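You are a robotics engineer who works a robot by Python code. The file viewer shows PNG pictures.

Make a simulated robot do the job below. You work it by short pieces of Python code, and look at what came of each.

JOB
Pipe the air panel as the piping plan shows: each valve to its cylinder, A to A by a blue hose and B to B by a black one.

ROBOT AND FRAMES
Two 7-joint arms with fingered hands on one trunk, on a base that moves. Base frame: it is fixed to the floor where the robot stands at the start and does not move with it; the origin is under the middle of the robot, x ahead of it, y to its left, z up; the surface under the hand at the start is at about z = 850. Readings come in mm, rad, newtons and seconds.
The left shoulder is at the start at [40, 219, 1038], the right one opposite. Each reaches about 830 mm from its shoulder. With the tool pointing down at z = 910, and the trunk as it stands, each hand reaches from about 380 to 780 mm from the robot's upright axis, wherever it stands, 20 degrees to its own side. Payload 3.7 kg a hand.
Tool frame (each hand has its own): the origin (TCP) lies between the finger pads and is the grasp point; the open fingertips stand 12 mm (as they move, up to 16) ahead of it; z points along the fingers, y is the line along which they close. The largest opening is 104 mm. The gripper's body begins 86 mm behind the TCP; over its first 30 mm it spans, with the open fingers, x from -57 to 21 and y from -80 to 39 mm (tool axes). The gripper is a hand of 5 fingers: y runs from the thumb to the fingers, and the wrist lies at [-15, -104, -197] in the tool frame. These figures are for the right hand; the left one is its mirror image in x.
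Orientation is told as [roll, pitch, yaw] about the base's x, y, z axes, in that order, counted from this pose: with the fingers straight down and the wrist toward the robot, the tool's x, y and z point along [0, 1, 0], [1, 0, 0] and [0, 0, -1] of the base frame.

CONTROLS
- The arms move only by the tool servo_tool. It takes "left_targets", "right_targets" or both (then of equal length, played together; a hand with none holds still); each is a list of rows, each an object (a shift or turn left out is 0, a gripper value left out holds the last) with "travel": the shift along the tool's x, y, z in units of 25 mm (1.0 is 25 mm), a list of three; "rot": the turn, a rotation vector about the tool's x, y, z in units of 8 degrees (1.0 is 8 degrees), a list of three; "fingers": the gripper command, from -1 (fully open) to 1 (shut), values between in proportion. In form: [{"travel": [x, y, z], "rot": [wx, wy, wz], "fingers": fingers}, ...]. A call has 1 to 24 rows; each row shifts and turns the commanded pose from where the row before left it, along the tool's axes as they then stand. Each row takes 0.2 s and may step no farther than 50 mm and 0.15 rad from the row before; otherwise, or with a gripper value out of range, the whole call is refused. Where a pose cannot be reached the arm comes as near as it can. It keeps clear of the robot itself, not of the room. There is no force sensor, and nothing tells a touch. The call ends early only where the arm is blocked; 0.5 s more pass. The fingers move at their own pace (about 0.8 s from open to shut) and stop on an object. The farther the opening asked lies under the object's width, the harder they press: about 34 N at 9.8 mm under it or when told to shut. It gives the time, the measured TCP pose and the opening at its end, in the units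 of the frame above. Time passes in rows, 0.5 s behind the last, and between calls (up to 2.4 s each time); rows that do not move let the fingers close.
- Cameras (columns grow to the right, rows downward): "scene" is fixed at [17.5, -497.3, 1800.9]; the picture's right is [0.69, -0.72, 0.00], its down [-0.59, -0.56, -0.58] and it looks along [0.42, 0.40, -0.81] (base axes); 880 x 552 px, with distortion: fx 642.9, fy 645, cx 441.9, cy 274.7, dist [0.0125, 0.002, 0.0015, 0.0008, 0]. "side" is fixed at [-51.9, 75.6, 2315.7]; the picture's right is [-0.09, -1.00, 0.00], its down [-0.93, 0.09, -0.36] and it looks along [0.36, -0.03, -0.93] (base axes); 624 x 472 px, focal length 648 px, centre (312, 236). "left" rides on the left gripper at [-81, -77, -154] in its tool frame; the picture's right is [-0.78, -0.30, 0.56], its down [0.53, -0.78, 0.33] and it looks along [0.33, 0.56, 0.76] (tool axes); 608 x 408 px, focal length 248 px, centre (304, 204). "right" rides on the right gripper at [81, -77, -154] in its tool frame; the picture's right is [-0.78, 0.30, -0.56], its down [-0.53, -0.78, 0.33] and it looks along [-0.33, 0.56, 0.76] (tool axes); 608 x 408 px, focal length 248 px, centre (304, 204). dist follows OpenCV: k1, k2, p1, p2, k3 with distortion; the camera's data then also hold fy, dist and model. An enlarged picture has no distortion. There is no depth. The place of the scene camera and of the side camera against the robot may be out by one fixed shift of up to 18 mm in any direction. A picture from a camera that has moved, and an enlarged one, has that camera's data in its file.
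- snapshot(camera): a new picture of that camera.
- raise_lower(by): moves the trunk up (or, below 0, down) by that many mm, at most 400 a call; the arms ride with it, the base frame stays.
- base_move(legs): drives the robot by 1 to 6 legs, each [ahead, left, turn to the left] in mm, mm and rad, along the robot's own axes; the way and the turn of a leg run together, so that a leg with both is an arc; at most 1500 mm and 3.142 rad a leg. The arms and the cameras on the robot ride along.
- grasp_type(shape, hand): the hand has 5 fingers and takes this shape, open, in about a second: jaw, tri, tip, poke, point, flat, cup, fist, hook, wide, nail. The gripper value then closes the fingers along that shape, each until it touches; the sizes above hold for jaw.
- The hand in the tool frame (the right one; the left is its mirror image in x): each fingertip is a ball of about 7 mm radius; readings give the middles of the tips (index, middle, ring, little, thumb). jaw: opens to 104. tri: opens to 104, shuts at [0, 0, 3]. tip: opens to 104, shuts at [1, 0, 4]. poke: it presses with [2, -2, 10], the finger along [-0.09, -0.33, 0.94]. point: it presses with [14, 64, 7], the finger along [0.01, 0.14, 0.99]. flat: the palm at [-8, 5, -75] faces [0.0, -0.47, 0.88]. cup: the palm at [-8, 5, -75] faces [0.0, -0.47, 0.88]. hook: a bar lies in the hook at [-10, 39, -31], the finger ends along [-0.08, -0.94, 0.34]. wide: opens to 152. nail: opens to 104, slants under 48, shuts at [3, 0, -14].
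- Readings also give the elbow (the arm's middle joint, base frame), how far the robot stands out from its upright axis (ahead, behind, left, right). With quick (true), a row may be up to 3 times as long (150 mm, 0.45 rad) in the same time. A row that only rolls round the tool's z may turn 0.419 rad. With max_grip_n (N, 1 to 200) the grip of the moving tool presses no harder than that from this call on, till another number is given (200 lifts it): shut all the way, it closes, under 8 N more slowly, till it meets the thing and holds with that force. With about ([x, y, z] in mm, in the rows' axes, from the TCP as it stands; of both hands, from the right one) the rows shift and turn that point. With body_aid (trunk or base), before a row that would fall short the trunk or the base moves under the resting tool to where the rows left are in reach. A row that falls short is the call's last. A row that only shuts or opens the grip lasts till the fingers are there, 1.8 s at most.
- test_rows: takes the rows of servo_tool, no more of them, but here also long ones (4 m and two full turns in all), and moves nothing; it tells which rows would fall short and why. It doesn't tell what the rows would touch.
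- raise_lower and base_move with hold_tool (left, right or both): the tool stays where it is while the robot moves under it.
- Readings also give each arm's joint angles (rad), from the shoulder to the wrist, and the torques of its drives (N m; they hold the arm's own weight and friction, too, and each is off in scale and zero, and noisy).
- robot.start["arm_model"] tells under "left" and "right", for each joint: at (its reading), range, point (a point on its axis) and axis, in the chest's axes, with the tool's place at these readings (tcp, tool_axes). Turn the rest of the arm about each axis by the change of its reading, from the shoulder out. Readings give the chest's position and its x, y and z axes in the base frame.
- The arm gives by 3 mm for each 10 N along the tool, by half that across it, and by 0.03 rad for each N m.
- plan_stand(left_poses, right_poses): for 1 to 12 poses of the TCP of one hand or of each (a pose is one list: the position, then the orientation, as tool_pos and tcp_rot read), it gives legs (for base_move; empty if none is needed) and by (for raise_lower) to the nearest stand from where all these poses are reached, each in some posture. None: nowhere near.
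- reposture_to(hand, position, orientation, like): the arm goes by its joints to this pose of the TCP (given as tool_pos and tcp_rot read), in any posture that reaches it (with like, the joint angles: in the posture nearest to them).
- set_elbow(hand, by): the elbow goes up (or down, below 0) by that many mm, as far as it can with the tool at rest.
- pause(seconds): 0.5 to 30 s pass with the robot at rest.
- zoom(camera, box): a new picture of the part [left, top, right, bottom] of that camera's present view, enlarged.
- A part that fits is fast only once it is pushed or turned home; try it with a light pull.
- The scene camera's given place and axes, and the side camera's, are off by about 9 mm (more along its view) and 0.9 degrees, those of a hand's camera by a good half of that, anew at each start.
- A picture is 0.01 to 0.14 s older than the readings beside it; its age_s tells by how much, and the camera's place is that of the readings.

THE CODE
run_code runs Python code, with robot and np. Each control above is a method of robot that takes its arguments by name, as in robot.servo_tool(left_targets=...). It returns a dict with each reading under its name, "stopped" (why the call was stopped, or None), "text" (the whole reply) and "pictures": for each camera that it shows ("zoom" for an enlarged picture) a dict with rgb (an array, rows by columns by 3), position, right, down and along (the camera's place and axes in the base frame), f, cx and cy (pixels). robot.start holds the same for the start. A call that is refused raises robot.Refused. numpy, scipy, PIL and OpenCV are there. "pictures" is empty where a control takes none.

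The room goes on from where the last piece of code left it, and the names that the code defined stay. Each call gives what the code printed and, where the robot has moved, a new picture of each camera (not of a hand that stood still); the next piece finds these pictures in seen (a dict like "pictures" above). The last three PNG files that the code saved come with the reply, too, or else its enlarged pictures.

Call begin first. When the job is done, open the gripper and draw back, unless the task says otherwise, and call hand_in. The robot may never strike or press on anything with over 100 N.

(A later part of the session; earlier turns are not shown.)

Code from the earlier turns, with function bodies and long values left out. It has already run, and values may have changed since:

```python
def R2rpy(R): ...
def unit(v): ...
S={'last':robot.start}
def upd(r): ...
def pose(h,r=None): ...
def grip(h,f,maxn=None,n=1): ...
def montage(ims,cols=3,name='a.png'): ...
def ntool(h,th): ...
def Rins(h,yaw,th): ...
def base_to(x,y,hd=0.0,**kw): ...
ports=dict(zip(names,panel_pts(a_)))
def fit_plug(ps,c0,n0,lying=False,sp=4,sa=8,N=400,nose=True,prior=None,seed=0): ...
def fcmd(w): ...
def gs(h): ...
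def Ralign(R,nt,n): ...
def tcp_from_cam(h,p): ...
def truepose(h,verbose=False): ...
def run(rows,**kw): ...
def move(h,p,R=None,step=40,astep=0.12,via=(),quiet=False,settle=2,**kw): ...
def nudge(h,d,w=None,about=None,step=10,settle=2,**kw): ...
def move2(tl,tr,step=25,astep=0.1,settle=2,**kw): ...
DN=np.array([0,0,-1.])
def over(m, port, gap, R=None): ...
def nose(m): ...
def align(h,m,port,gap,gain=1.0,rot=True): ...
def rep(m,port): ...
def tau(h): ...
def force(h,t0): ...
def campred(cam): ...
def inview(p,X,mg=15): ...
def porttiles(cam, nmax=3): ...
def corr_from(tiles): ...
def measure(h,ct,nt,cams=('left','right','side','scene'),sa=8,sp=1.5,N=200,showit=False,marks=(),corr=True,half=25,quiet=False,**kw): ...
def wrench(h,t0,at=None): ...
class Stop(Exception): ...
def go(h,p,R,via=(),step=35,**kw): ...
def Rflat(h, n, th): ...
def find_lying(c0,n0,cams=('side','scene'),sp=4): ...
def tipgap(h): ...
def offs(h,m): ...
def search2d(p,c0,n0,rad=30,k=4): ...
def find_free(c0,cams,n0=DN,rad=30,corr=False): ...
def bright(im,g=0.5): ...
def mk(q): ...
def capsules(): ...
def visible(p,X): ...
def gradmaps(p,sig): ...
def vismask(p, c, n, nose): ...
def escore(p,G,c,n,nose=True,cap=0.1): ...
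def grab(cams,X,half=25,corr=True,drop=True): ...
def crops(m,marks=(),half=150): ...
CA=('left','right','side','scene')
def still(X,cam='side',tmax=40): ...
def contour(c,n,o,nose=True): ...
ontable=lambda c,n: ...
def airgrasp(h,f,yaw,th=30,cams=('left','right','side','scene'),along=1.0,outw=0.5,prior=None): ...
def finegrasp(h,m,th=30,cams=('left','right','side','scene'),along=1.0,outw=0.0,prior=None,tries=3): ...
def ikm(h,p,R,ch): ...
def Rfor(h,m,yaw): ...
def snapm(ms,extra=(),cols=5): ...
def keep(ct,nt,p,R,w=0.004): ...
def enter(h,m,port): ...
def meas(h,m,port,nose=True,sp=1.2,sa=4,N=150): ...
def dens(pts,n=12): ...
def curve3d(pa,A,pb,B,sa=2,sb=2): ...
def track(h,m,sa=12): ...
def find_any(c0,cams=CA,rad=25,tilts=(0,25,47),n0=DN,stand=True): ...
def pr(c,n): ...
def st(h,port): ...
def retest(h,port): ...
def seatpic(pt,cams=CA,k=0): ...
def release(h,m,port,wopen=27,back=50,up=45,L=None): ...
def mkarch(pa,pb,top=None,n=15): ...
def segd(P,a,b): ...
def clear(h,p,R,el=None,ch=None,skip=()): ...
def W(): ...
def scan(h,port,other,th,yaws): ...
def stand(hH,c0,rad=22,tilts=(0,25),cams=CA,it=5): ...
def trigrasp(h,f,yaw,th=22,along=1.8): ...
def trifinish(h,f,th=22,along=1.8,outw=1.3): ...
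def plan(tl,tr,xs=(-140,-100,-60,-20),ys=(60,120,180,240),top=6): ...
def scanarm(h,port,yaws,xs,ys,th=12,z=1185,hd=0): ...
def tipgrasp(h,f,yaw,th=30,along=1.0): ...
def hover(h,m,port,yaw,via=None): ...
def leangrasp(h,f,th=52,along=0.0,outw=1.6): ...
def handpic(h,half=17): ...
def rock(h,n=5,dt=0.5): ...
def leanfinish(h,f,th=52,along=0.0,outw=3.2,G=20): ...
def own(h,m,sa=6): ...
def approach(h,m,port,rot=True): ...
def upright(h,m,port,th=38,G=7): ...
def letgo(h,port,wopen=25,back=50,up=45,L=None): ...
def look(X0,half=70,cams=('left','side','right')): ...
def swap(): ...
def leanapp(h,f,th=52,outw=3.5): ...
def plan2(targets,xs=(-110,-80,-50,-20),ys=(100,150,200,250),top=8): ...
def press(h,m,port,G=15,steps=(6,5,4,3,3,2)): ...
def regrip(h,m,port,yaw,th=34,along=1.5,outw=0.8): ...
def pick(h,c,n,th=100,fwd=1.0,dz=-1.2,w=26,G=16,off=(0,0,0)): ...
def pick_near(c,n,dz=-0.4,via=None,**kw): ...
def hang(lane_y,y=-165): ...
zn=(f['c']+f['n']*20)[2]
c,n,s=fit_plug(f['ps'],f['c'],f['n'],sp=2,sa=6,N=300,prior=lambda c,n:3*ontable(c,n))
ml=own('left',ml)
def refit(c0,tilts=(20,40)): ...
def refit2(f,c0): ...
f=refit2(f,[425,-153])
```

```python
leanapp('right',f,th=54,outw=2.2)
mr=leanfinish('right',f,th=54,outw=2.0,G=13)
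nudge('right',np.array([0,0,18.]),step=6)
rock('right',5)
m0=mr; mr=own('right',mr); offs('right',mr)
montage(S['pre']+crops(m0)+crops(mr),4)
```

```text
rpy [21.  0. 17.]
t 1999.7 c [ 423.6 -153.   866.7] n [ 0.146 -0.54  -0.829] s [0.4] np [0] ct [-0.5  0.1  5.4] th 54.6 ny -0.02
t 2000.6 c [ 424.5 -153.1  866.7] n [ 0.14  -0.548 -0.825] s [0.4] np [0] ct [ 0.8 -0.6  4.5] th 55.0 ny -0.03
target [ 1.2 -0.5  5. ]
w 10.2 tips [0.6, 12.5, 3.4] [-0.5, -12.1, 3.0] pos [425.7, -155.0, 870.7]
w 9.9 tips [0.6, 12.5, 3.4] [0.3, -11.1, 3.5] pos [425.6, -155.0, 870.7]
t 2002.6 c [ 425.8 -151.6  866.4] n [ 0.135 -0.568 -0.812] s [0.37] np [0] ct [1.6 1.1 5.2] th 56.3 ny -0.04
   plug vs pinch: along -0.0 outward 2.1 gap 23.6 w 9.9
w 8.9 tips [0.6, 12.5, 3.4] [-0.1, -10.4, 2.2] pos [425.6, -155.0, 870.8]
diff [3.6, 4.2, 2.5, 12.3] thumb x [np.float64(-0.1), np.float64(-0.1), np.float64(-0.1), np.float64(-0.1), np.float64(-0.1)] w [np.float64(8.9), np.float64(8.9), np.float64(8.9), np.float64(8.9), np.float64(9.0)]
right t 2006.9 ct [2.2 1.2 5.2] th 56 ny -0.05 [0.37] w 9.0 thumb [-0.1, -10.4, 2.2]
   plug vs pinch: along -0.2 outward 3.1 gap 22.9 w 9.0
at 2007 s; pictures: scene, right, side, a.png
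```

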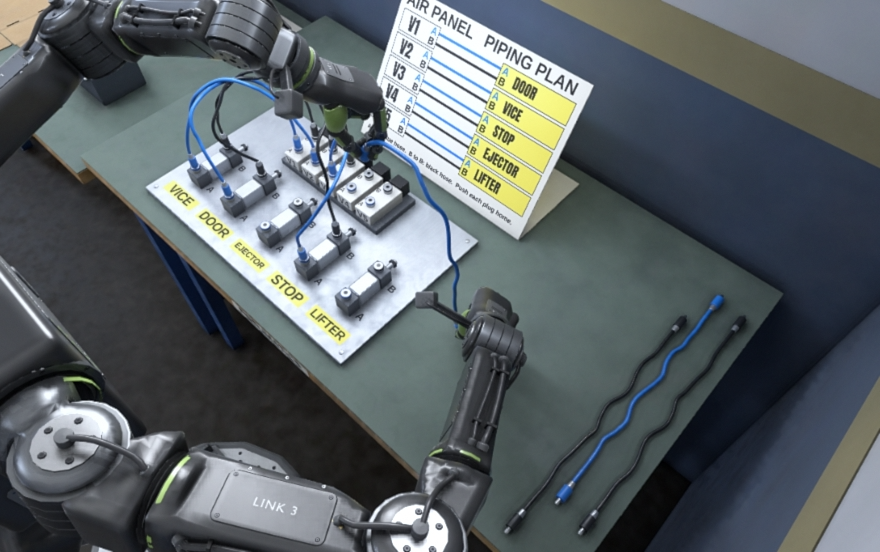

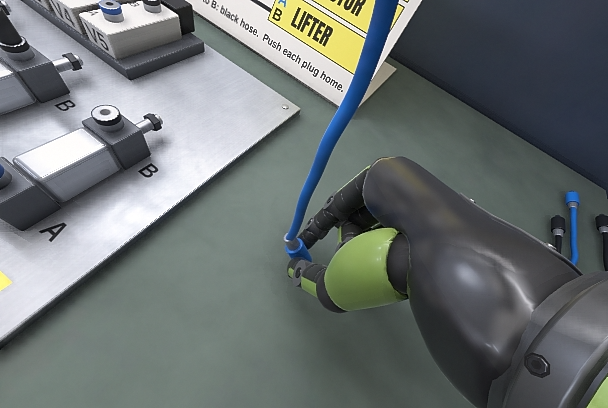

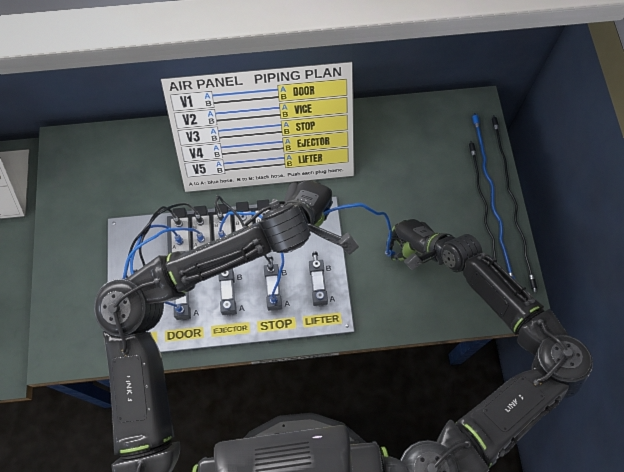

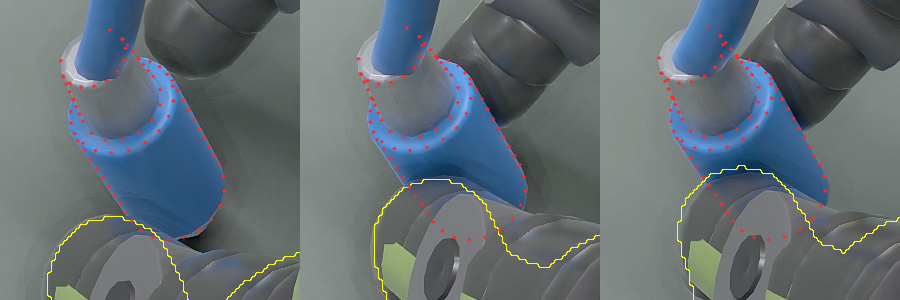

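```python
move2((np.array([370,25,1160.]),Rins('left',-15,8)),(np.array([430,-145,960.]),Rins('right',17,38)),step=15); mr=own('right',mr)
move2((np.array([345,40,1150.]),Rins('left',0,17)),(np.array([440,-125,1025.]),Rins('right',20,50)),step=15); mr=own('right',mr); ml=own('left',ml)
plan2([('right',ports['V4A']+[0,0,42],Rins('right',50,52)),('right',ports['V4A']+[0,0,8],Rins('right',50,38)),('left',np.array([340,120,1150.]),Rins('left',10,18)),('left',ports['EJECTORA']+[0,0,10],Rins('left',10,17))],xs=(-140,-110,-80,-50),ys=(150,190,230,270))
```

```text
move2 err [ 0.8 -1.2 -0.2] [-0.7  0.1 -0.5]
right t 2008.6 ct [2.7 1.  5.2] th 56 ny -0.09 [0.4] w 9.2 thumb [1.8, -9.3, 3.3]
move2 err [-0.1  0.5  0. ] [ 0.3 -0.6  0.7]
right t 2013.0 ct [2.2 2.3 4.7] th 49 ny -0.21 [0.21] w 0.0 thumb [-0.2, -4.5, 3.4]
Traceback (most recent call last):
  File "code237", line 2, in <module>
    move2((np.array([345,40,1150.]),Rins('left',0,17)),(np.array([440,-125,1025.]),Rins('right',20,50)),step=15); mr=own('right',mr); ml=own('left',ml)
                                                                                                                     ~~~^^^^^^^^^^^^
  File "code173", line 4, in own
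    if m2['each'][0]<0.25 or S['last'][h+'_grip_width']<1.5: snapm([m2]); raise Stop('hold of '+h)
                                                                          ^^^^^^^^^^^^^^^^^^^^^^^^
Stop: hold of right
at 2013 s; pictures: scene, right, left, side, a.png
```

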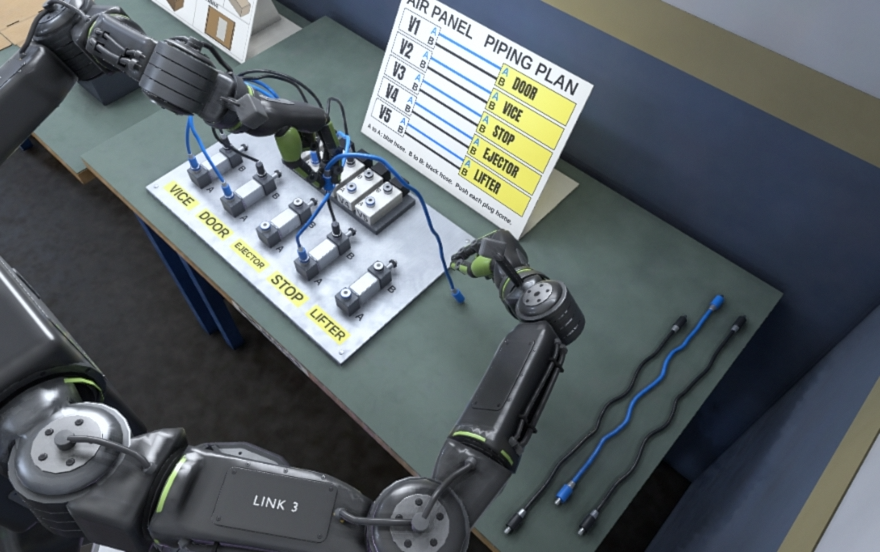

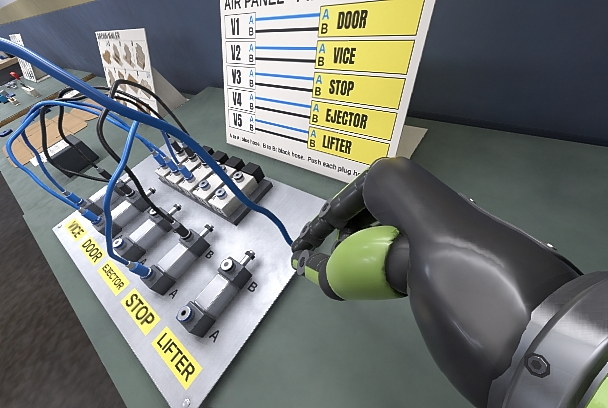

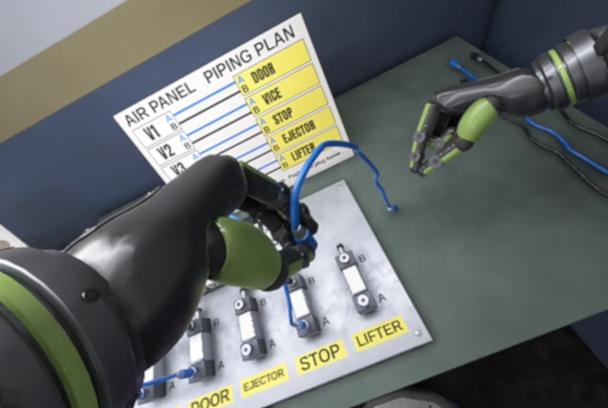

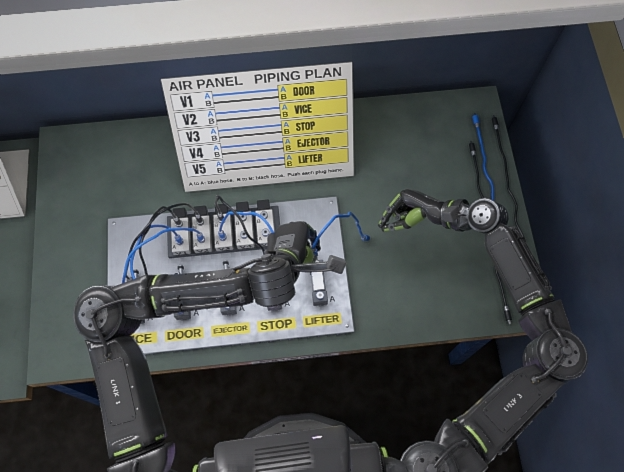

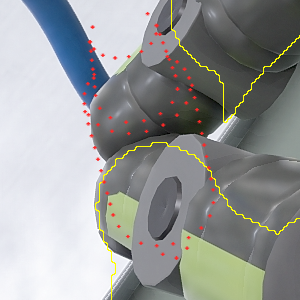

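```python
grip('right',fcmd(30),maxn=10)
go('right',np.array([420,-235,950.]),Rins('right',0,20),via=[(np.array([440,-220,1030.]),Rins('right',10,35))],step=20)
go('left',np.array([392,-12,1185.]),Rins('left',-25,0),step=8); upd(robot.pause(seconds=2))
f=find_any(np.array([420,-170,880.]),rad=25,tilts=(0,20),stand=False)
zn=(f['c']+f['n']*20)[2]
nudge('left',np.array([0,0,-(zn-849.5)]),step=3); nudge('left',np.array([7,28,-7.5]),step=3); upd(robot.pause(seconds=1.5))
c0=np.array([f['c'][0]+1,f['c'][1]+10,866.])
f=find_any(c0,rad=14,tilts=(33,)); f=refit2(f,f['c'])
ml=own('left',ml); snapm([f,ml])
```

```text
free plug [ 436.5 -142.3  871.1] [ 0.22   0.169 -0.961] 0.24 tilt 16 nose z 851.9
free plug [ 433.6 -141.6  867.4] [ 0.435  0.165 -0.885] 0.29 tilt 28 nose z 849.7
[ 433.425 -141.295  867.194] [ 0.118 -0.483 -0.868] 0.15 tilt 30 dir 14
left t 2026.5 ct [-2.2  5.9  5.1] th 16 ny -0.18 [0.43] w 3.4 thumb [-0.1, -5.7, 1.3]
at 2027 s; pictures: scene, right, left, side, a.png
```

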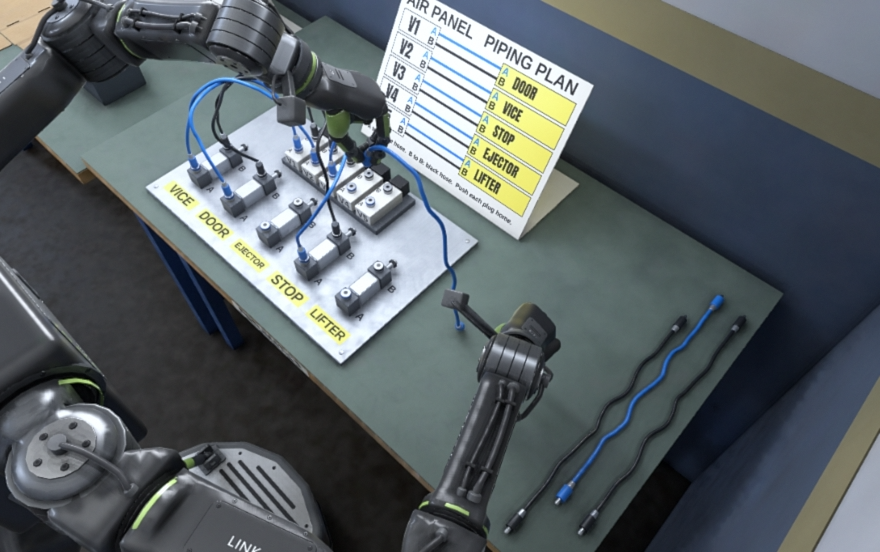

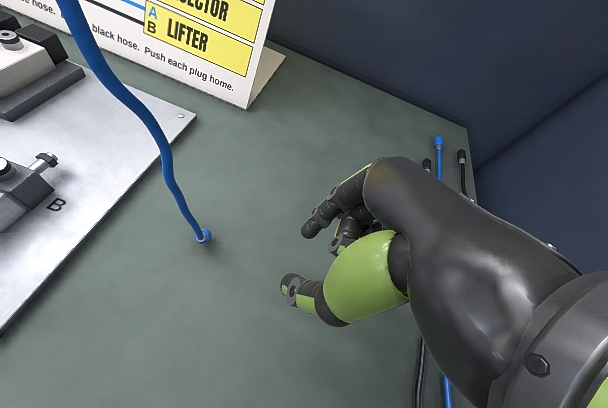

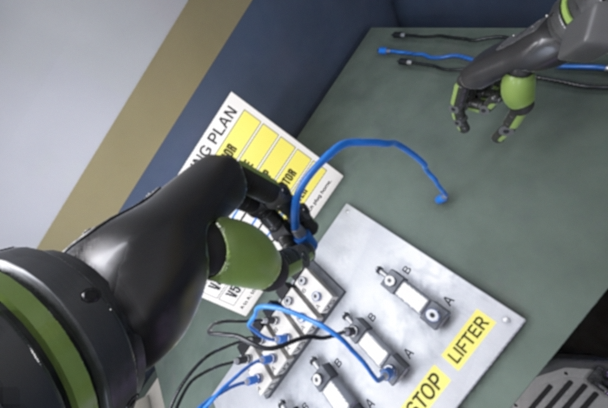

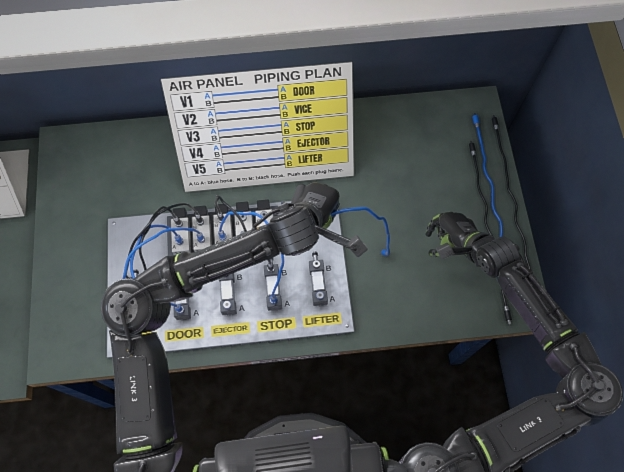

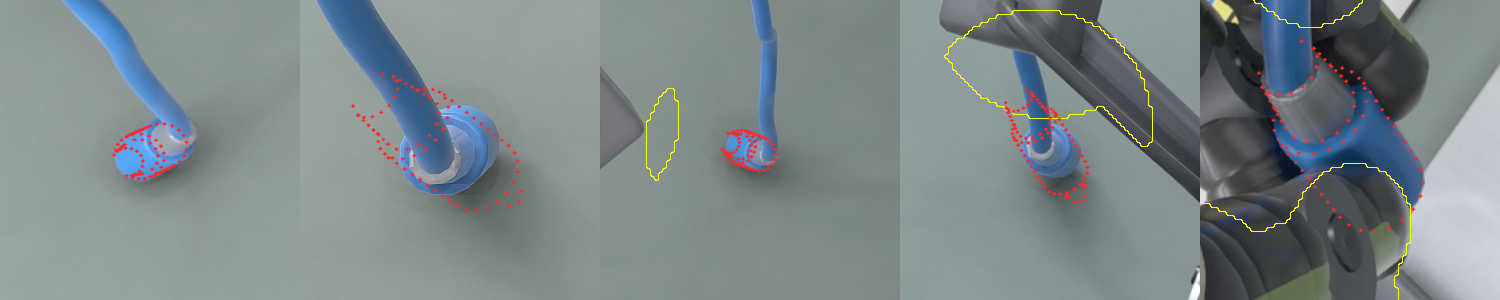

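```python
go('left',np.array([395,-14,1200.]),Rins('left',-25,0),step=6); upd(robot.pause(seconds=4))
f=find_any(np.array([421,-172,888.]),rad=25,tilts=(0,20),stand=False); snapm([f])
```

```text
free plug [ 409.6 -145.2  876.2] [ 0.003 -0.001 -1.   ] 0.36 tilt 0 nose z 856.2
at 2033 s; pictures: scene, left, side, a.png
```

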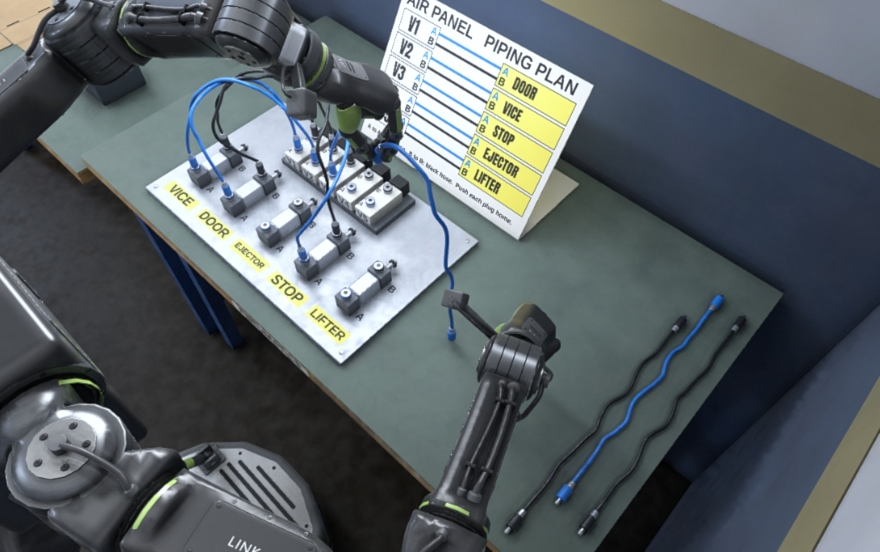

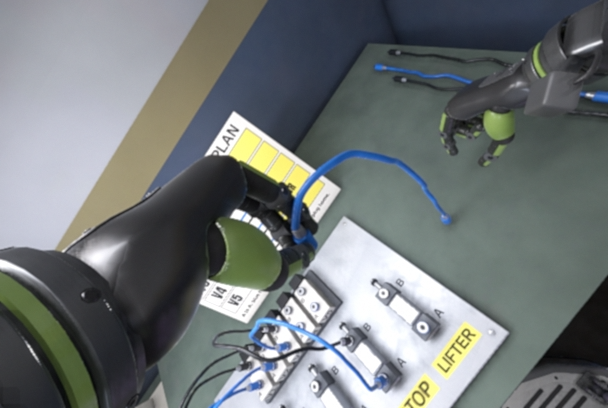

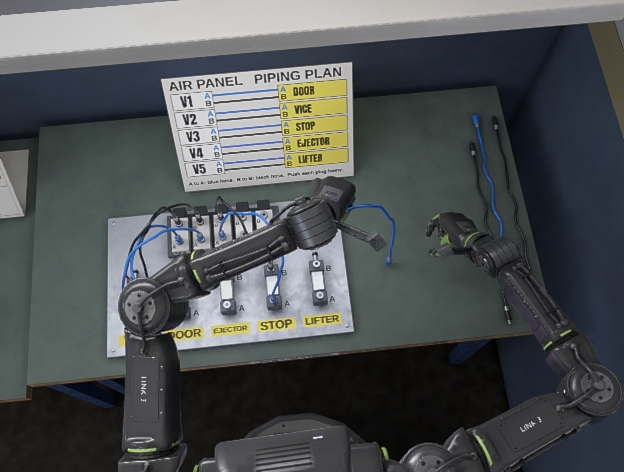

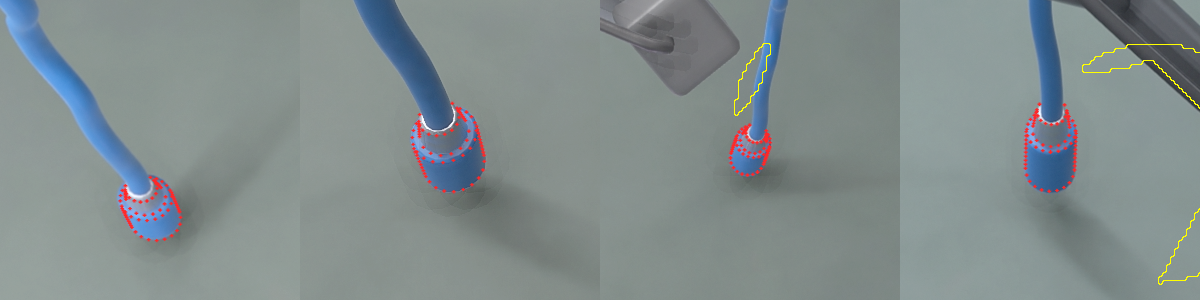

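```python
nudge('left',np.array([0,3,-8.]),step=3); nudge('left',np.array([-1,30,-14.]),step=3); upd(robot.pause(seconds=1.5))
f=find_any(np.array([410,-135,866.]),rad=14,tilts=(33,)); f=refit2(f,f['c']); snapm([f])
```

```text
free plug [ 408.5 -146.3  870.2] [ 0.015  0.013 -1.   ] 0.32 tilt 1 nose z 850.2
[ 408.607 -146.302  869.999] [ 0.019  0.006 -1.   ] 0.27 tilt 1 dir 107
at 2038 s; pictures: scene, left, side, a.png
```

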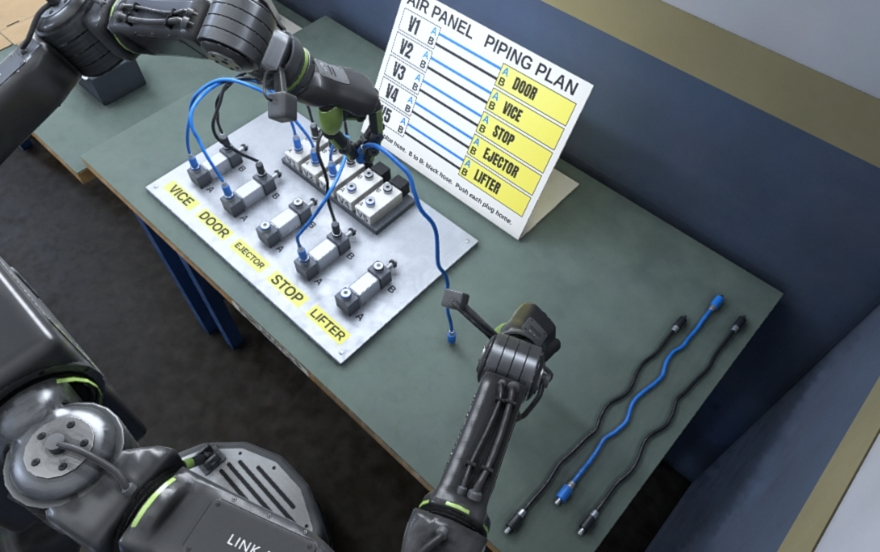

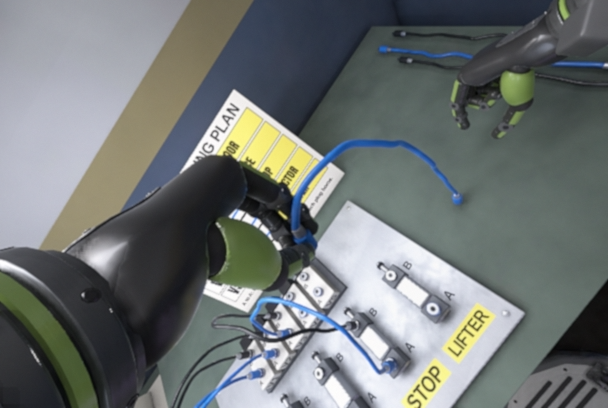

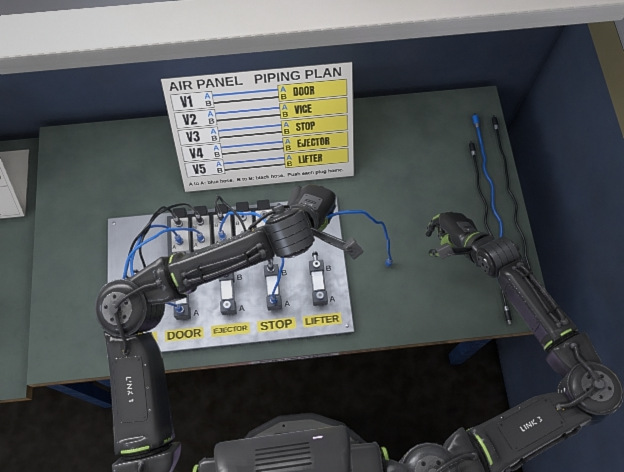

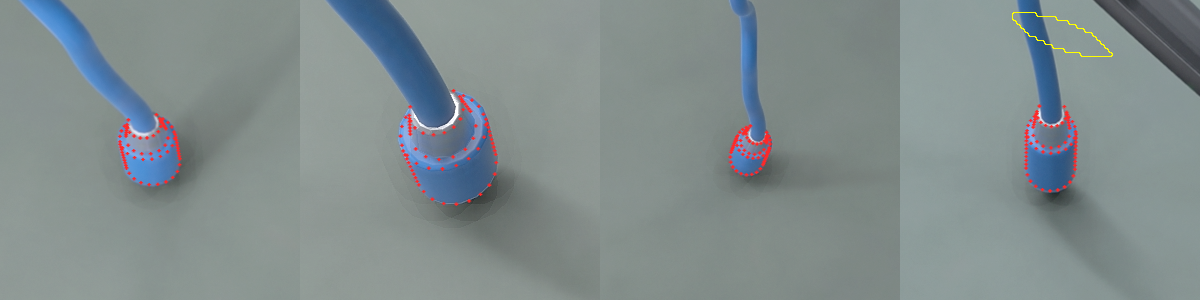

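```python
nudge('left',np.array([0,20,-9.]),step=3); upd(robot.pause(seconds=1.5))
f=find_any(np.array([409,-138,866.]),rad=14,tilts=(10,33)); f=refit2(f,f['c']); snapm([f])
```

```text
free plug [ 408.4 -132.1  865.5] [ 0.051 -0.672 -0.739] 0.31 tilt 42 nose z 850.7
[ 408.585 -131.874  865.091] [ 0.058 -0.653 -0.755] 0.31 tilt 41 dir 5
at 2042 s; pictures: scene, left, side, a.png
```

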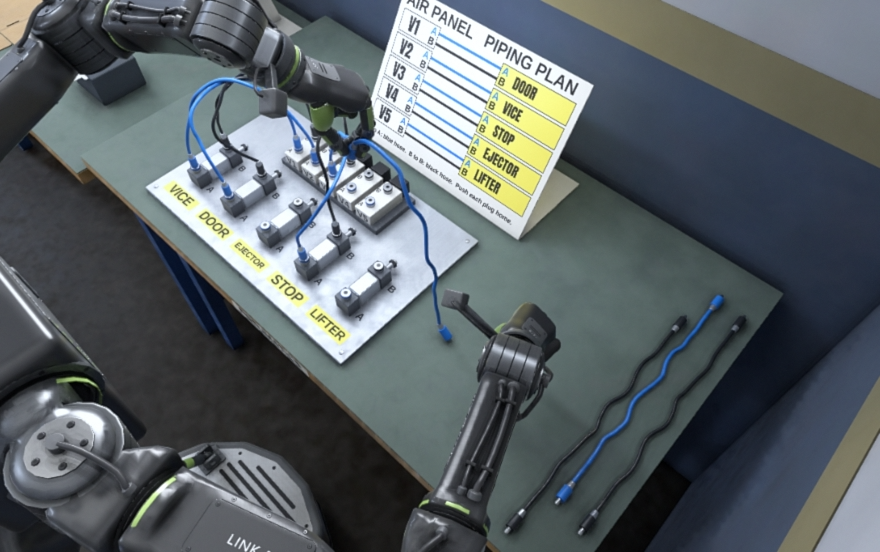

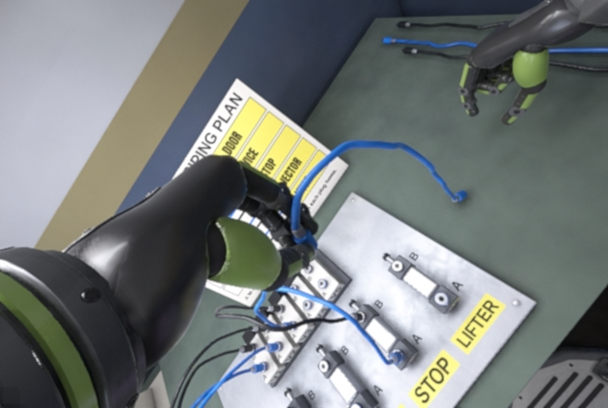

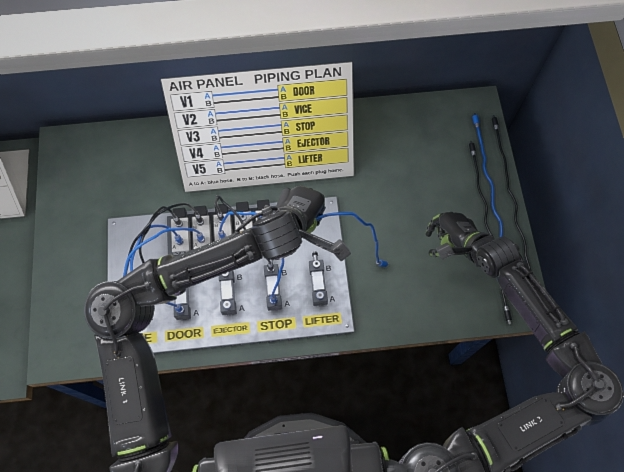

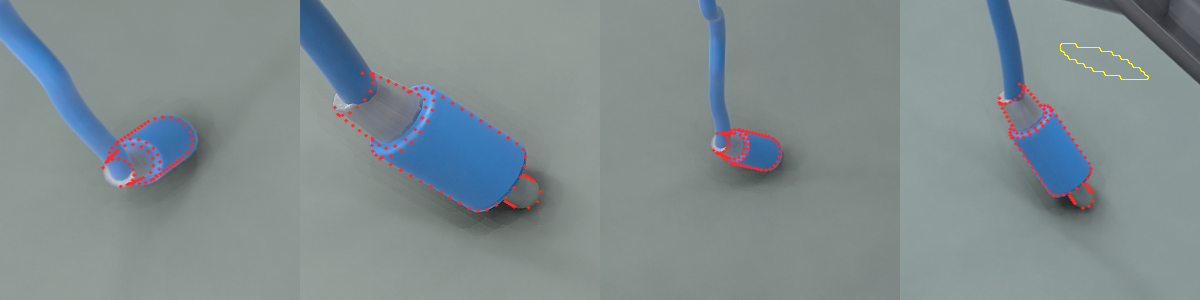

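```python
plan2([('right',ports['V4A']+[0,0,42],Rins('right',50,52)),('right',ports['V4A']+[0,0,8],Rins('right',50,38)),('left',np.array([340,120,1150.]),Rins('left',10,18)),('left',ports['EJECTORA']+[0,0,10],Rins('left',10,17))],xs=(-140,-110,-80,-50),ys=(150,190,230,270))
```

```text
(0.3, -80, 230, [(0.36, 0.4, 11), (0.61, 0.76, 2), (0.46, 1.81, 95), (0.3, 2.18, 26)])
(0.26, -80, 190, [(0.35, 0.39, 11), (0.56, 0.74, 2), (0.46, 1.92, 95), (0.26, 2.26, 26)])
(0.26, -80, 270, [(0.3, 0.34, 11), (0.56, 0.75, 2), (0.39, 1.68, 95), (0.26, 2.1, 26)])
(0.21, -50, 230, [(0.5, 0.81, 11), (0.66, 1.02, 2), (0.46, 1.89, 95), (0.21, 2.27, 26)])
(0.2, -80, 150, [(0.25, 0.29, 11), (0.48, 0.68, 2), (0.46, 2.01, 95), (0.2, 2.31, 26)])
(0.17, -50, 270, [(0.44, 0.79, 11), (0.61, 1.01, 2), (0.38, 1.76, 95), (0.17, 2.18, 26)])
(0.16, -50, 190, [(0.56, 0.8, 11), (0.67, 1.0, 2), (0.46, 2.0, 95), (0.16, 2.35, 26)])
(0.11, -50, 150, [(0.52, 0.77, 11), (0.59, 0.96, 2), (0.41, 2.1, 95), (0.11, 2.41, 26)])
at 2042 s; pictures: none, as the robot has not moved
```

```python
def leanfinish(h,f,th=52,along=0.0,outw=1.2,G=9):
    nt=ntool(h,th); out=unit(np.cross([0,1,0],nt))*(1 if h=='right' else -1); tg=np.array([0,-0.5,3.4])+along*nt+outw*out; pr=lambda c,n:3*ontable(c,n); n0=f['n']
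    for k in range(5):
        p,R=pose(h); m=measure(h,R.T@(f['c']-p),R.T@f['n'],cams=(h,),corr=False,sp=2,sa=8,N=450,prior=pr); f=m; d=m['ct']-tg
        if m['each'][0]<0.27: montage(crops(m),4); raise Stop('poor fit before closing')
        if m['n']@n0<np.cos(np.radians(12)): montage(crops(m),4); raise Stop('plug moved')
        if (abs(d@nt)<1.5 and abs(d@out)<0.7 and abs(d[1])<1.8) or k==4: break
        nudge(h,m['R']@d*(1 if k==0 else 0.7),settle=3)
    S['pre']=crops(m); print('target',tg.round(1))
    grip(h,1,maxn=5); gs(h); grip(h,1,maxn=G); gs(h)
    m=measure(h,tg,m['nt'],cams=(h,),corr=False,sp=1.5,sa=7,N=450,prior=pr); al,ou=offs(h,m)
    if abs(ou)>2.8 or m['each'][0]<0.25: snapm([m],S['pre']); S['m']=m; raise Stop('off-centre pinch')
    return m
def chk(m):
    m=own('right',m); offs('right',m); return m
leanapp('right',f,th=53,outw=1.4)
mr=leanfinish('right',f,th=53,outw=1.1,G=9)
nudge('right',np.array([0,0,18.]),step=6); mr=chk(mr)
move2((np.array([360,35,1165.]),Rins('left',-15,8)),(np.array([420,-130,960.]),Rins('right',12,34)),step=15); mr=chk(mr)
move2((np.array([320,20,1160.]),Rins('left',0,17)),(np.array([425,-125,1020.]),Rins('right',20,48)),step=15); mr=chk(mr); ml=own('left',ml)
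snapm([mr,ml])
```

```text
rpy [12.  0.  5.]
t 2046.3 c [ 409.4 -131.2  864.5] n [-0.004 -0.699 -0.715] s [0.39] np [0] ct [0.1 0.7 5. ] th 56.2 ny -0.06
target [ 0.7 -0.5  4.3]
w 11.2 tips [0.8, 11.4, 4.4] [-0.3, -13.0, 1.9] pos [409.8, -134.2, 870.8]
w 10.5 tips [2.6, 9.9, 3.4] [-0.3, -13.0, 1.9] pos [409.8, -134.2, 870.8]
t 2048.8 c [ 408.5 -131.   864.5] n [ 0.079 -0.69  -0.72 ] s [0.38] np [0] ct [ 0.5 -0.2  5. ] th 56.0 ny 0.03
   plug vs pinch: along 1.9 outward 1.6 gap 23.1 w 10.5
right t 2049.9 ct [ 0.4 -0.6  4.7] th 57 ny 0.00 [0.34] w 10.4 thumb [-0.3, -13.0, 1.9]
   plug vs pinch: along 1.8 outward 1.3 gap 23.1 w 10.4
move2 err [3.  3.4 1.5] [-1.   0.2  0.5]
right t 2051.4 ct [ 1.1 -0.5  4.6] th 56 ny -0.06 [0.39] w 10.8 thumb [1.8, -12.0, 2.0]
   plug vs pinch: along 1.2 outward 1.2 gap 22.3 w 10.8
move2 err [-1.3 -4.3 -1.8] [-2.2  0.6  0.5]
right t 2053.2 ct [ 1.2 -0.6  4.2] th 56 ny -0.05 [0.42] w 10.8 thumb [0.9, -12.0, 1.6]
   plug vs pinch: along 0.7 outward 1.4 gap 22.3 w 10.8
left t 2053.2 ct [-2.4  5.7  5.3] th 15 ny -0.15 [0.46] w 3.3 thumb [-0.1, -5.7, 1.3]
at 2053 s; pictures: scene, right, left, side, a.png
```

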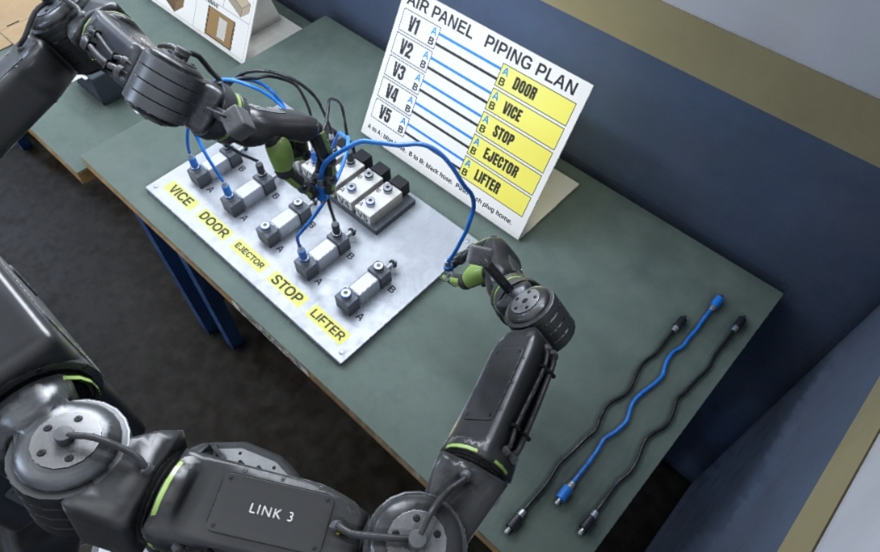

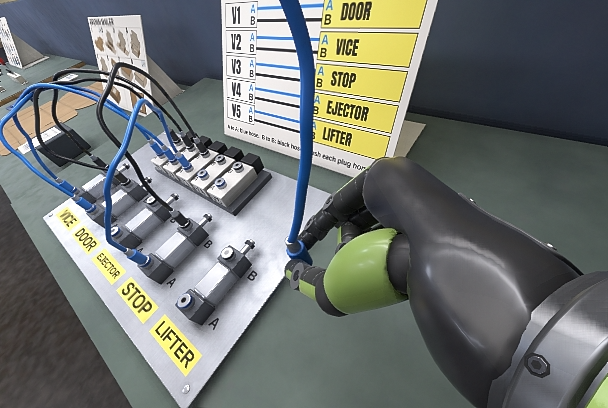

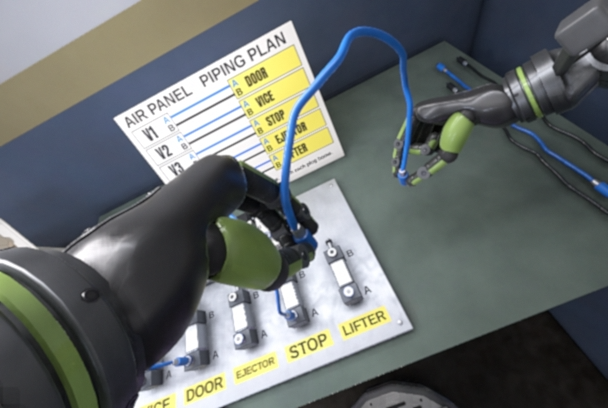

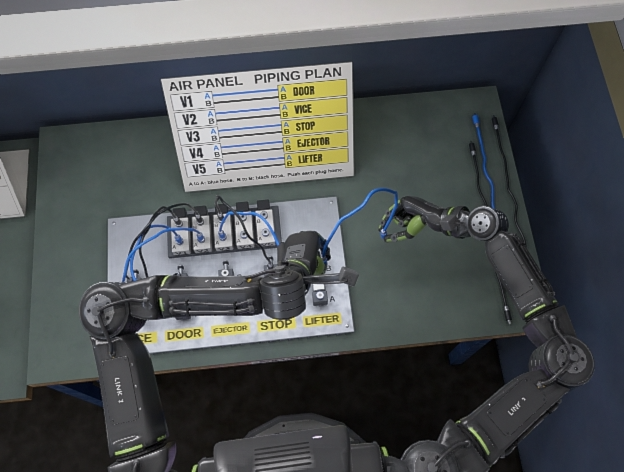

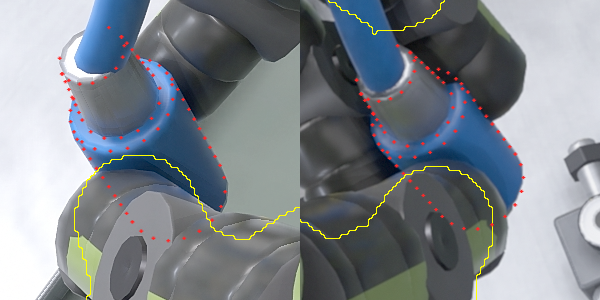

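```python
base_to(-72,200); mr=chk(mr); print(pose('left')[0],pose('right')[0])
move2((np.array([345,115,1155.]),Rins('left',10,17)),(np.array([500,110,985.]),Rins('right',48,53)),step=15); mr=chk(mr)
R=Ralign(Rins('right',48,mr['th']-4),unit(mr['nt']+0.07*np.array([np.cos(np.radians(56)),0,np.sin(np.radians(56))])),DN); print(np.degrees(R2rpy(R)))
go('right',ports['V4A']+[0,0,44]-R@mr['ct'],R,step=12)
mr=measure('right',mr['ct'],mr['nt'],cams=CA,sp=1.5,sa=5,N=300); offs('right',mr); snapm([mr])
```

```text
base [-66.9, 204.4, -0.004]
right t 2055.2 ct [ 0.9 -0.4  4.2] th 56 ny -0.02 [0.41] w 10.5 thumb [-0.2, -11.9, 2.1]
   plug vs pinch: along 0.4 outward 1.2 gap 22.2 w 10.5
[ 361.6  112.5 1162.6] [ 465.9  -37.6 1019.4]
move2 err [1.  0.2 0.1] [-0.7  0.   1.4]
right t 2059.8 ct [ 0.6 -0.6  3.9] th 57 ny -0.02 [0.41] w 10.5 thumb [-0.2, -11.9, 2.1]
   plug vs pinch: along 0.4 outward 0.9 gap 22.2 w 10.5
[52.839 -0.955 48.   ]
t 2064.7 c [493.5 187.4 956.9] n [ 0.044 -0.015 -0.999] s [0.41, 0.33, 0.3] np [3, 0] ct [ 0.6 -0.4  4.9] th 55.4 ny -0.01
   plug vs pinch: along 1.3 outward 0.9 gap 23.5 w 10.2
at 2065 s; pictures: scene, right, left, side, a.png
```

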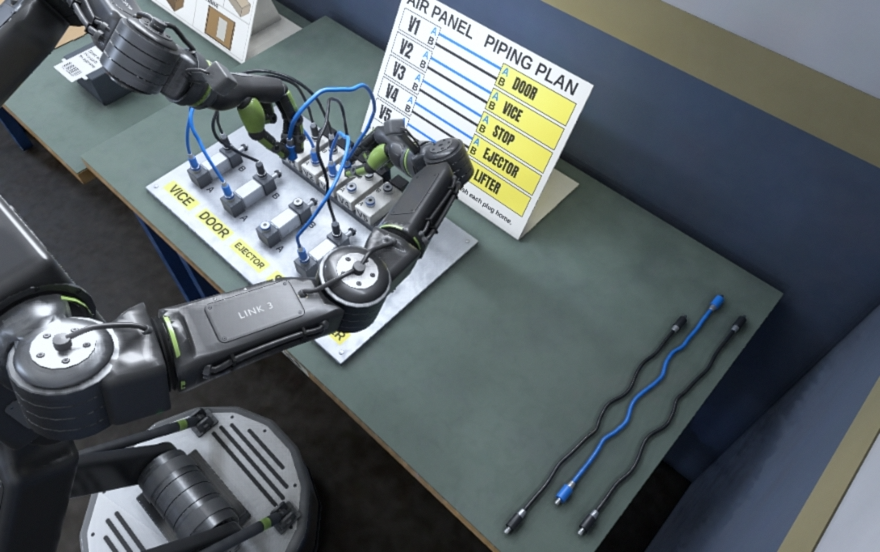

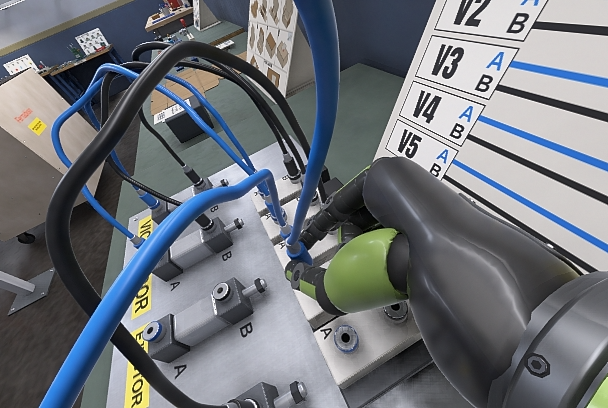

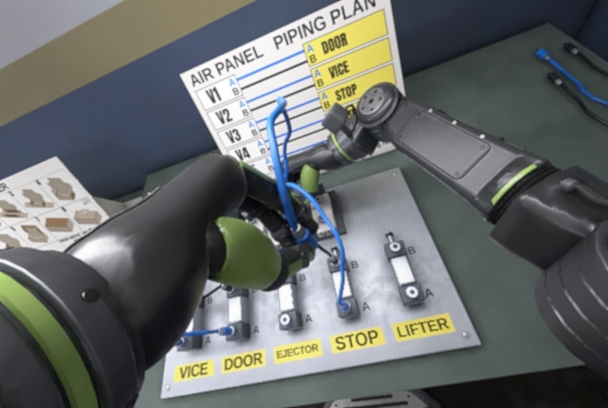

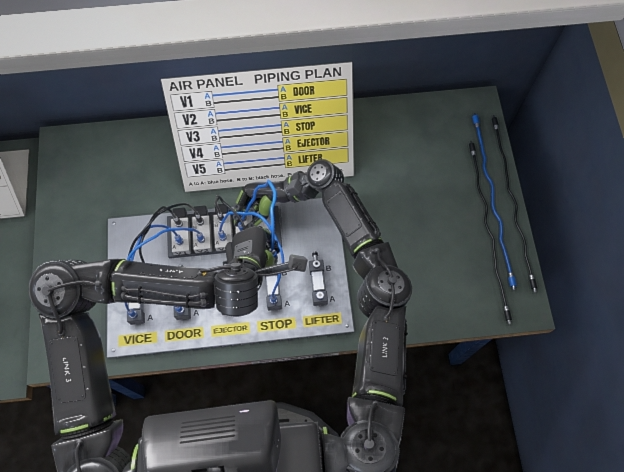

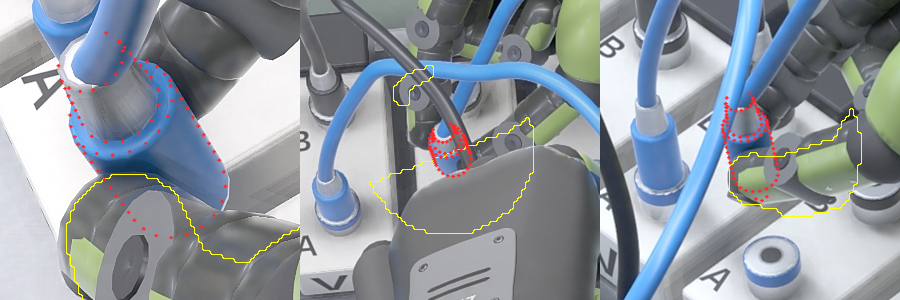

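```python
go('left',np.array([330,228,1135.]),Rins('left',15,18),step=14)
mr=meas('right',mr,'V4A'); offs('right',mr)
mr=approach('right',mr,'V4A',rot=False); c1=crops(mr); offs('right',mr)
mr=enter('right',mr,'V4A'); offs('right',mr); montage(c1+crops(mr),4); W()
```

```text
nose [ 0.6  1.7 24.6] tilt 2.6 th 55 ct [ 0.6 -0.5  4.8] s [0.41, 0.44, 0.35, 0.31] hz 47.0
   plug vs pinch: along 1.3 outward 0.9 gap 23.5 w 10.2
 nose [-0.1 -2.   8.2] tilt 2.9 th 55 ct [ 0.8 -0.3  4.9] s [0.4, 0.41, 0.36, 0.35] hz 30.6
 nose [0.1 1.2 2. ] tilt 2.8 th 56 ct [ 0.8 -0.5  4.4] s [0.39, 0.4, 0.32, 0.35] hz 23.9
 nose [ 0.1 -0.9  2.5] tilt 2.6 th 55 ct [ 0.7 -0.7  4.5] s [0.39, 0.41, 0.3, 0.34] hz 24.6
   plug vs pinch: along 0.7 outward 0.6 gap 22.1 w 10.4
 nose [-0.5  0.4 -1.6] tilt 4.5 th 57 ct [ 1.2 -0.6  4.4] s [0.4, 0.4, 0.33, 0.35] hz 20.0
  F [-0.1  1.2 -3.8]
 nose [-0.6  0.1 -2.5] tilt 6.4 th 59 ct [ 1.7 -0.5  4.2] s [0.38, 0.42, 0.34, 0.36] hz 18.6
  F [-0.4  0.8 -5.7]
   plug vs pinch: along 0.8 outward 1.3 gap 21.7 w 10.4
w 3.3 10.4
at 2073 s; pictures: scene, right, left, side, a.png
```

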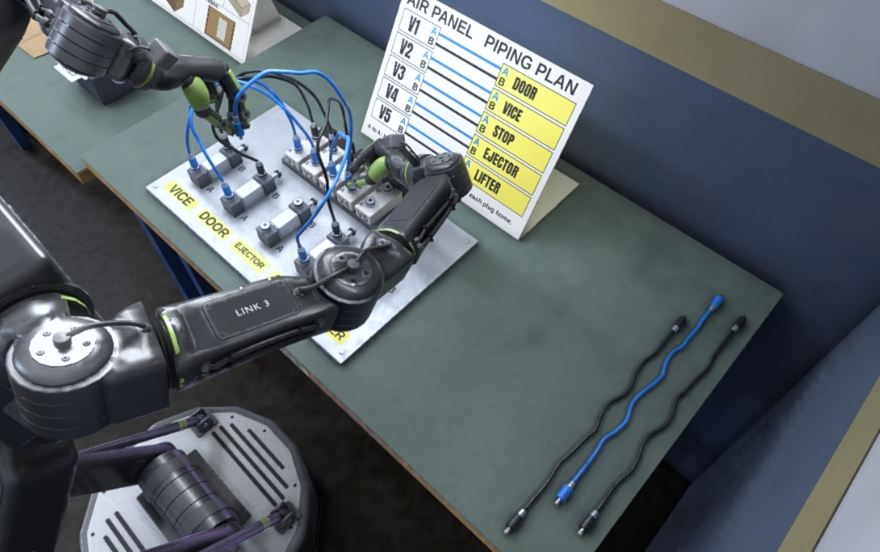

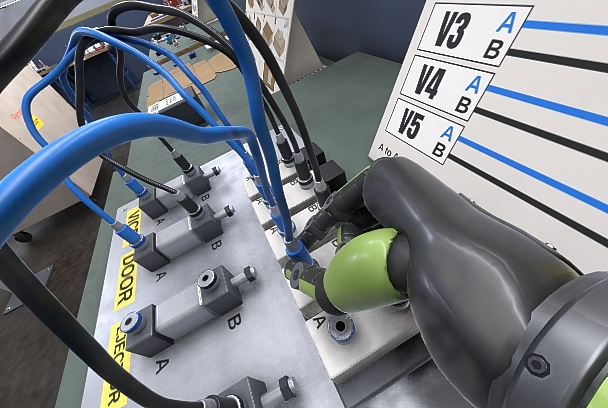

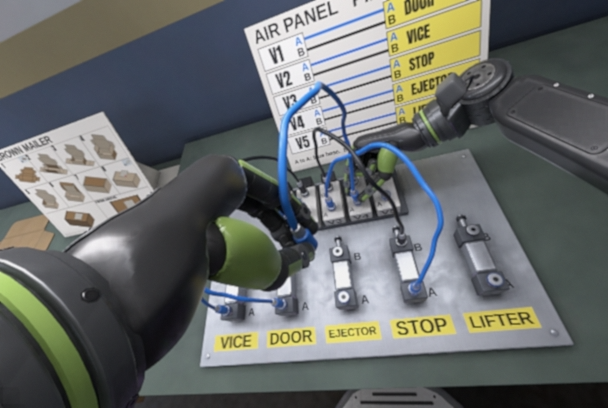

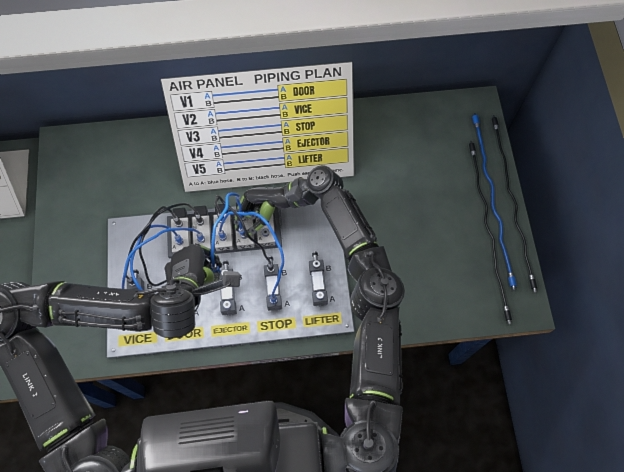

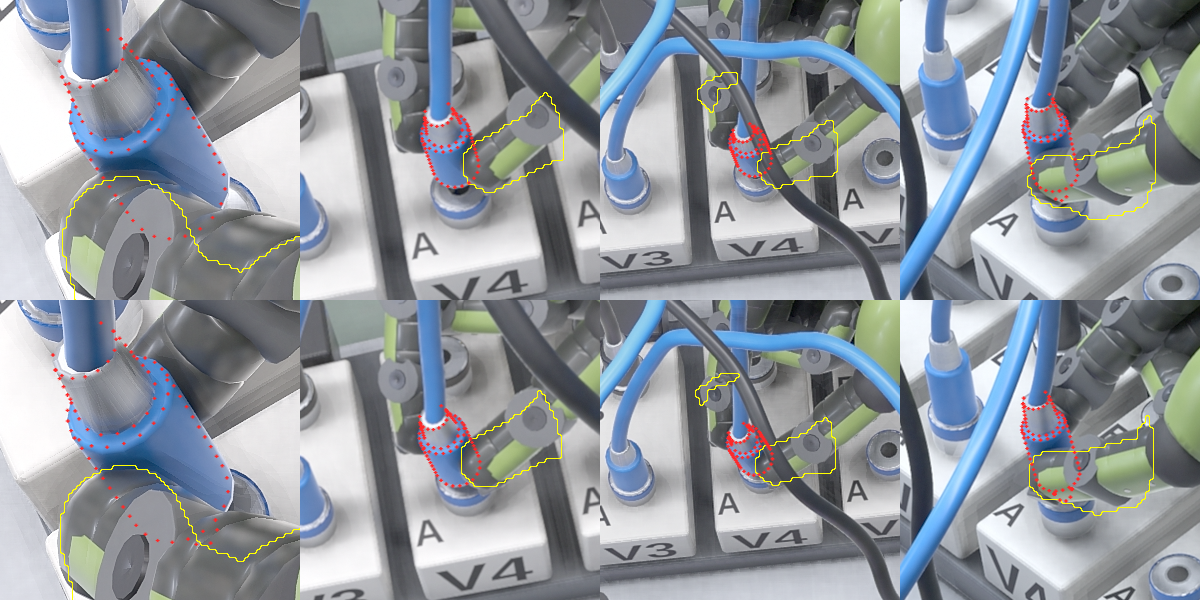

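```python
mr=upright('right',mr,'V4A'); mr=meas('right',mr,'V4A',nose=False); offs('right',mr); print(mr['n']); snapm([mr])
```

```text
nose [ 0.1  0.3 -3.5] tilt 2.2 th 36 ct [1.5 0.2 2.7] s [0.44, 0.4, 0.32, 0.36] hz 17.7
[-0.005  0.038 -0.999] 10.5
 nose [-0.1  0.3 -3.3] tilt 1.1 th 37 ct [1.3 0.  2.9] s [0.42, 0.4, 0.29, 0.35] hz 18.2
   plug vs pinch: along -1.4 outward 0.9 gap 21.7 w 7.7
[-0.007  0.017 -1.   ]
at 2079 s; pictures: scene, right, side, a.png
```

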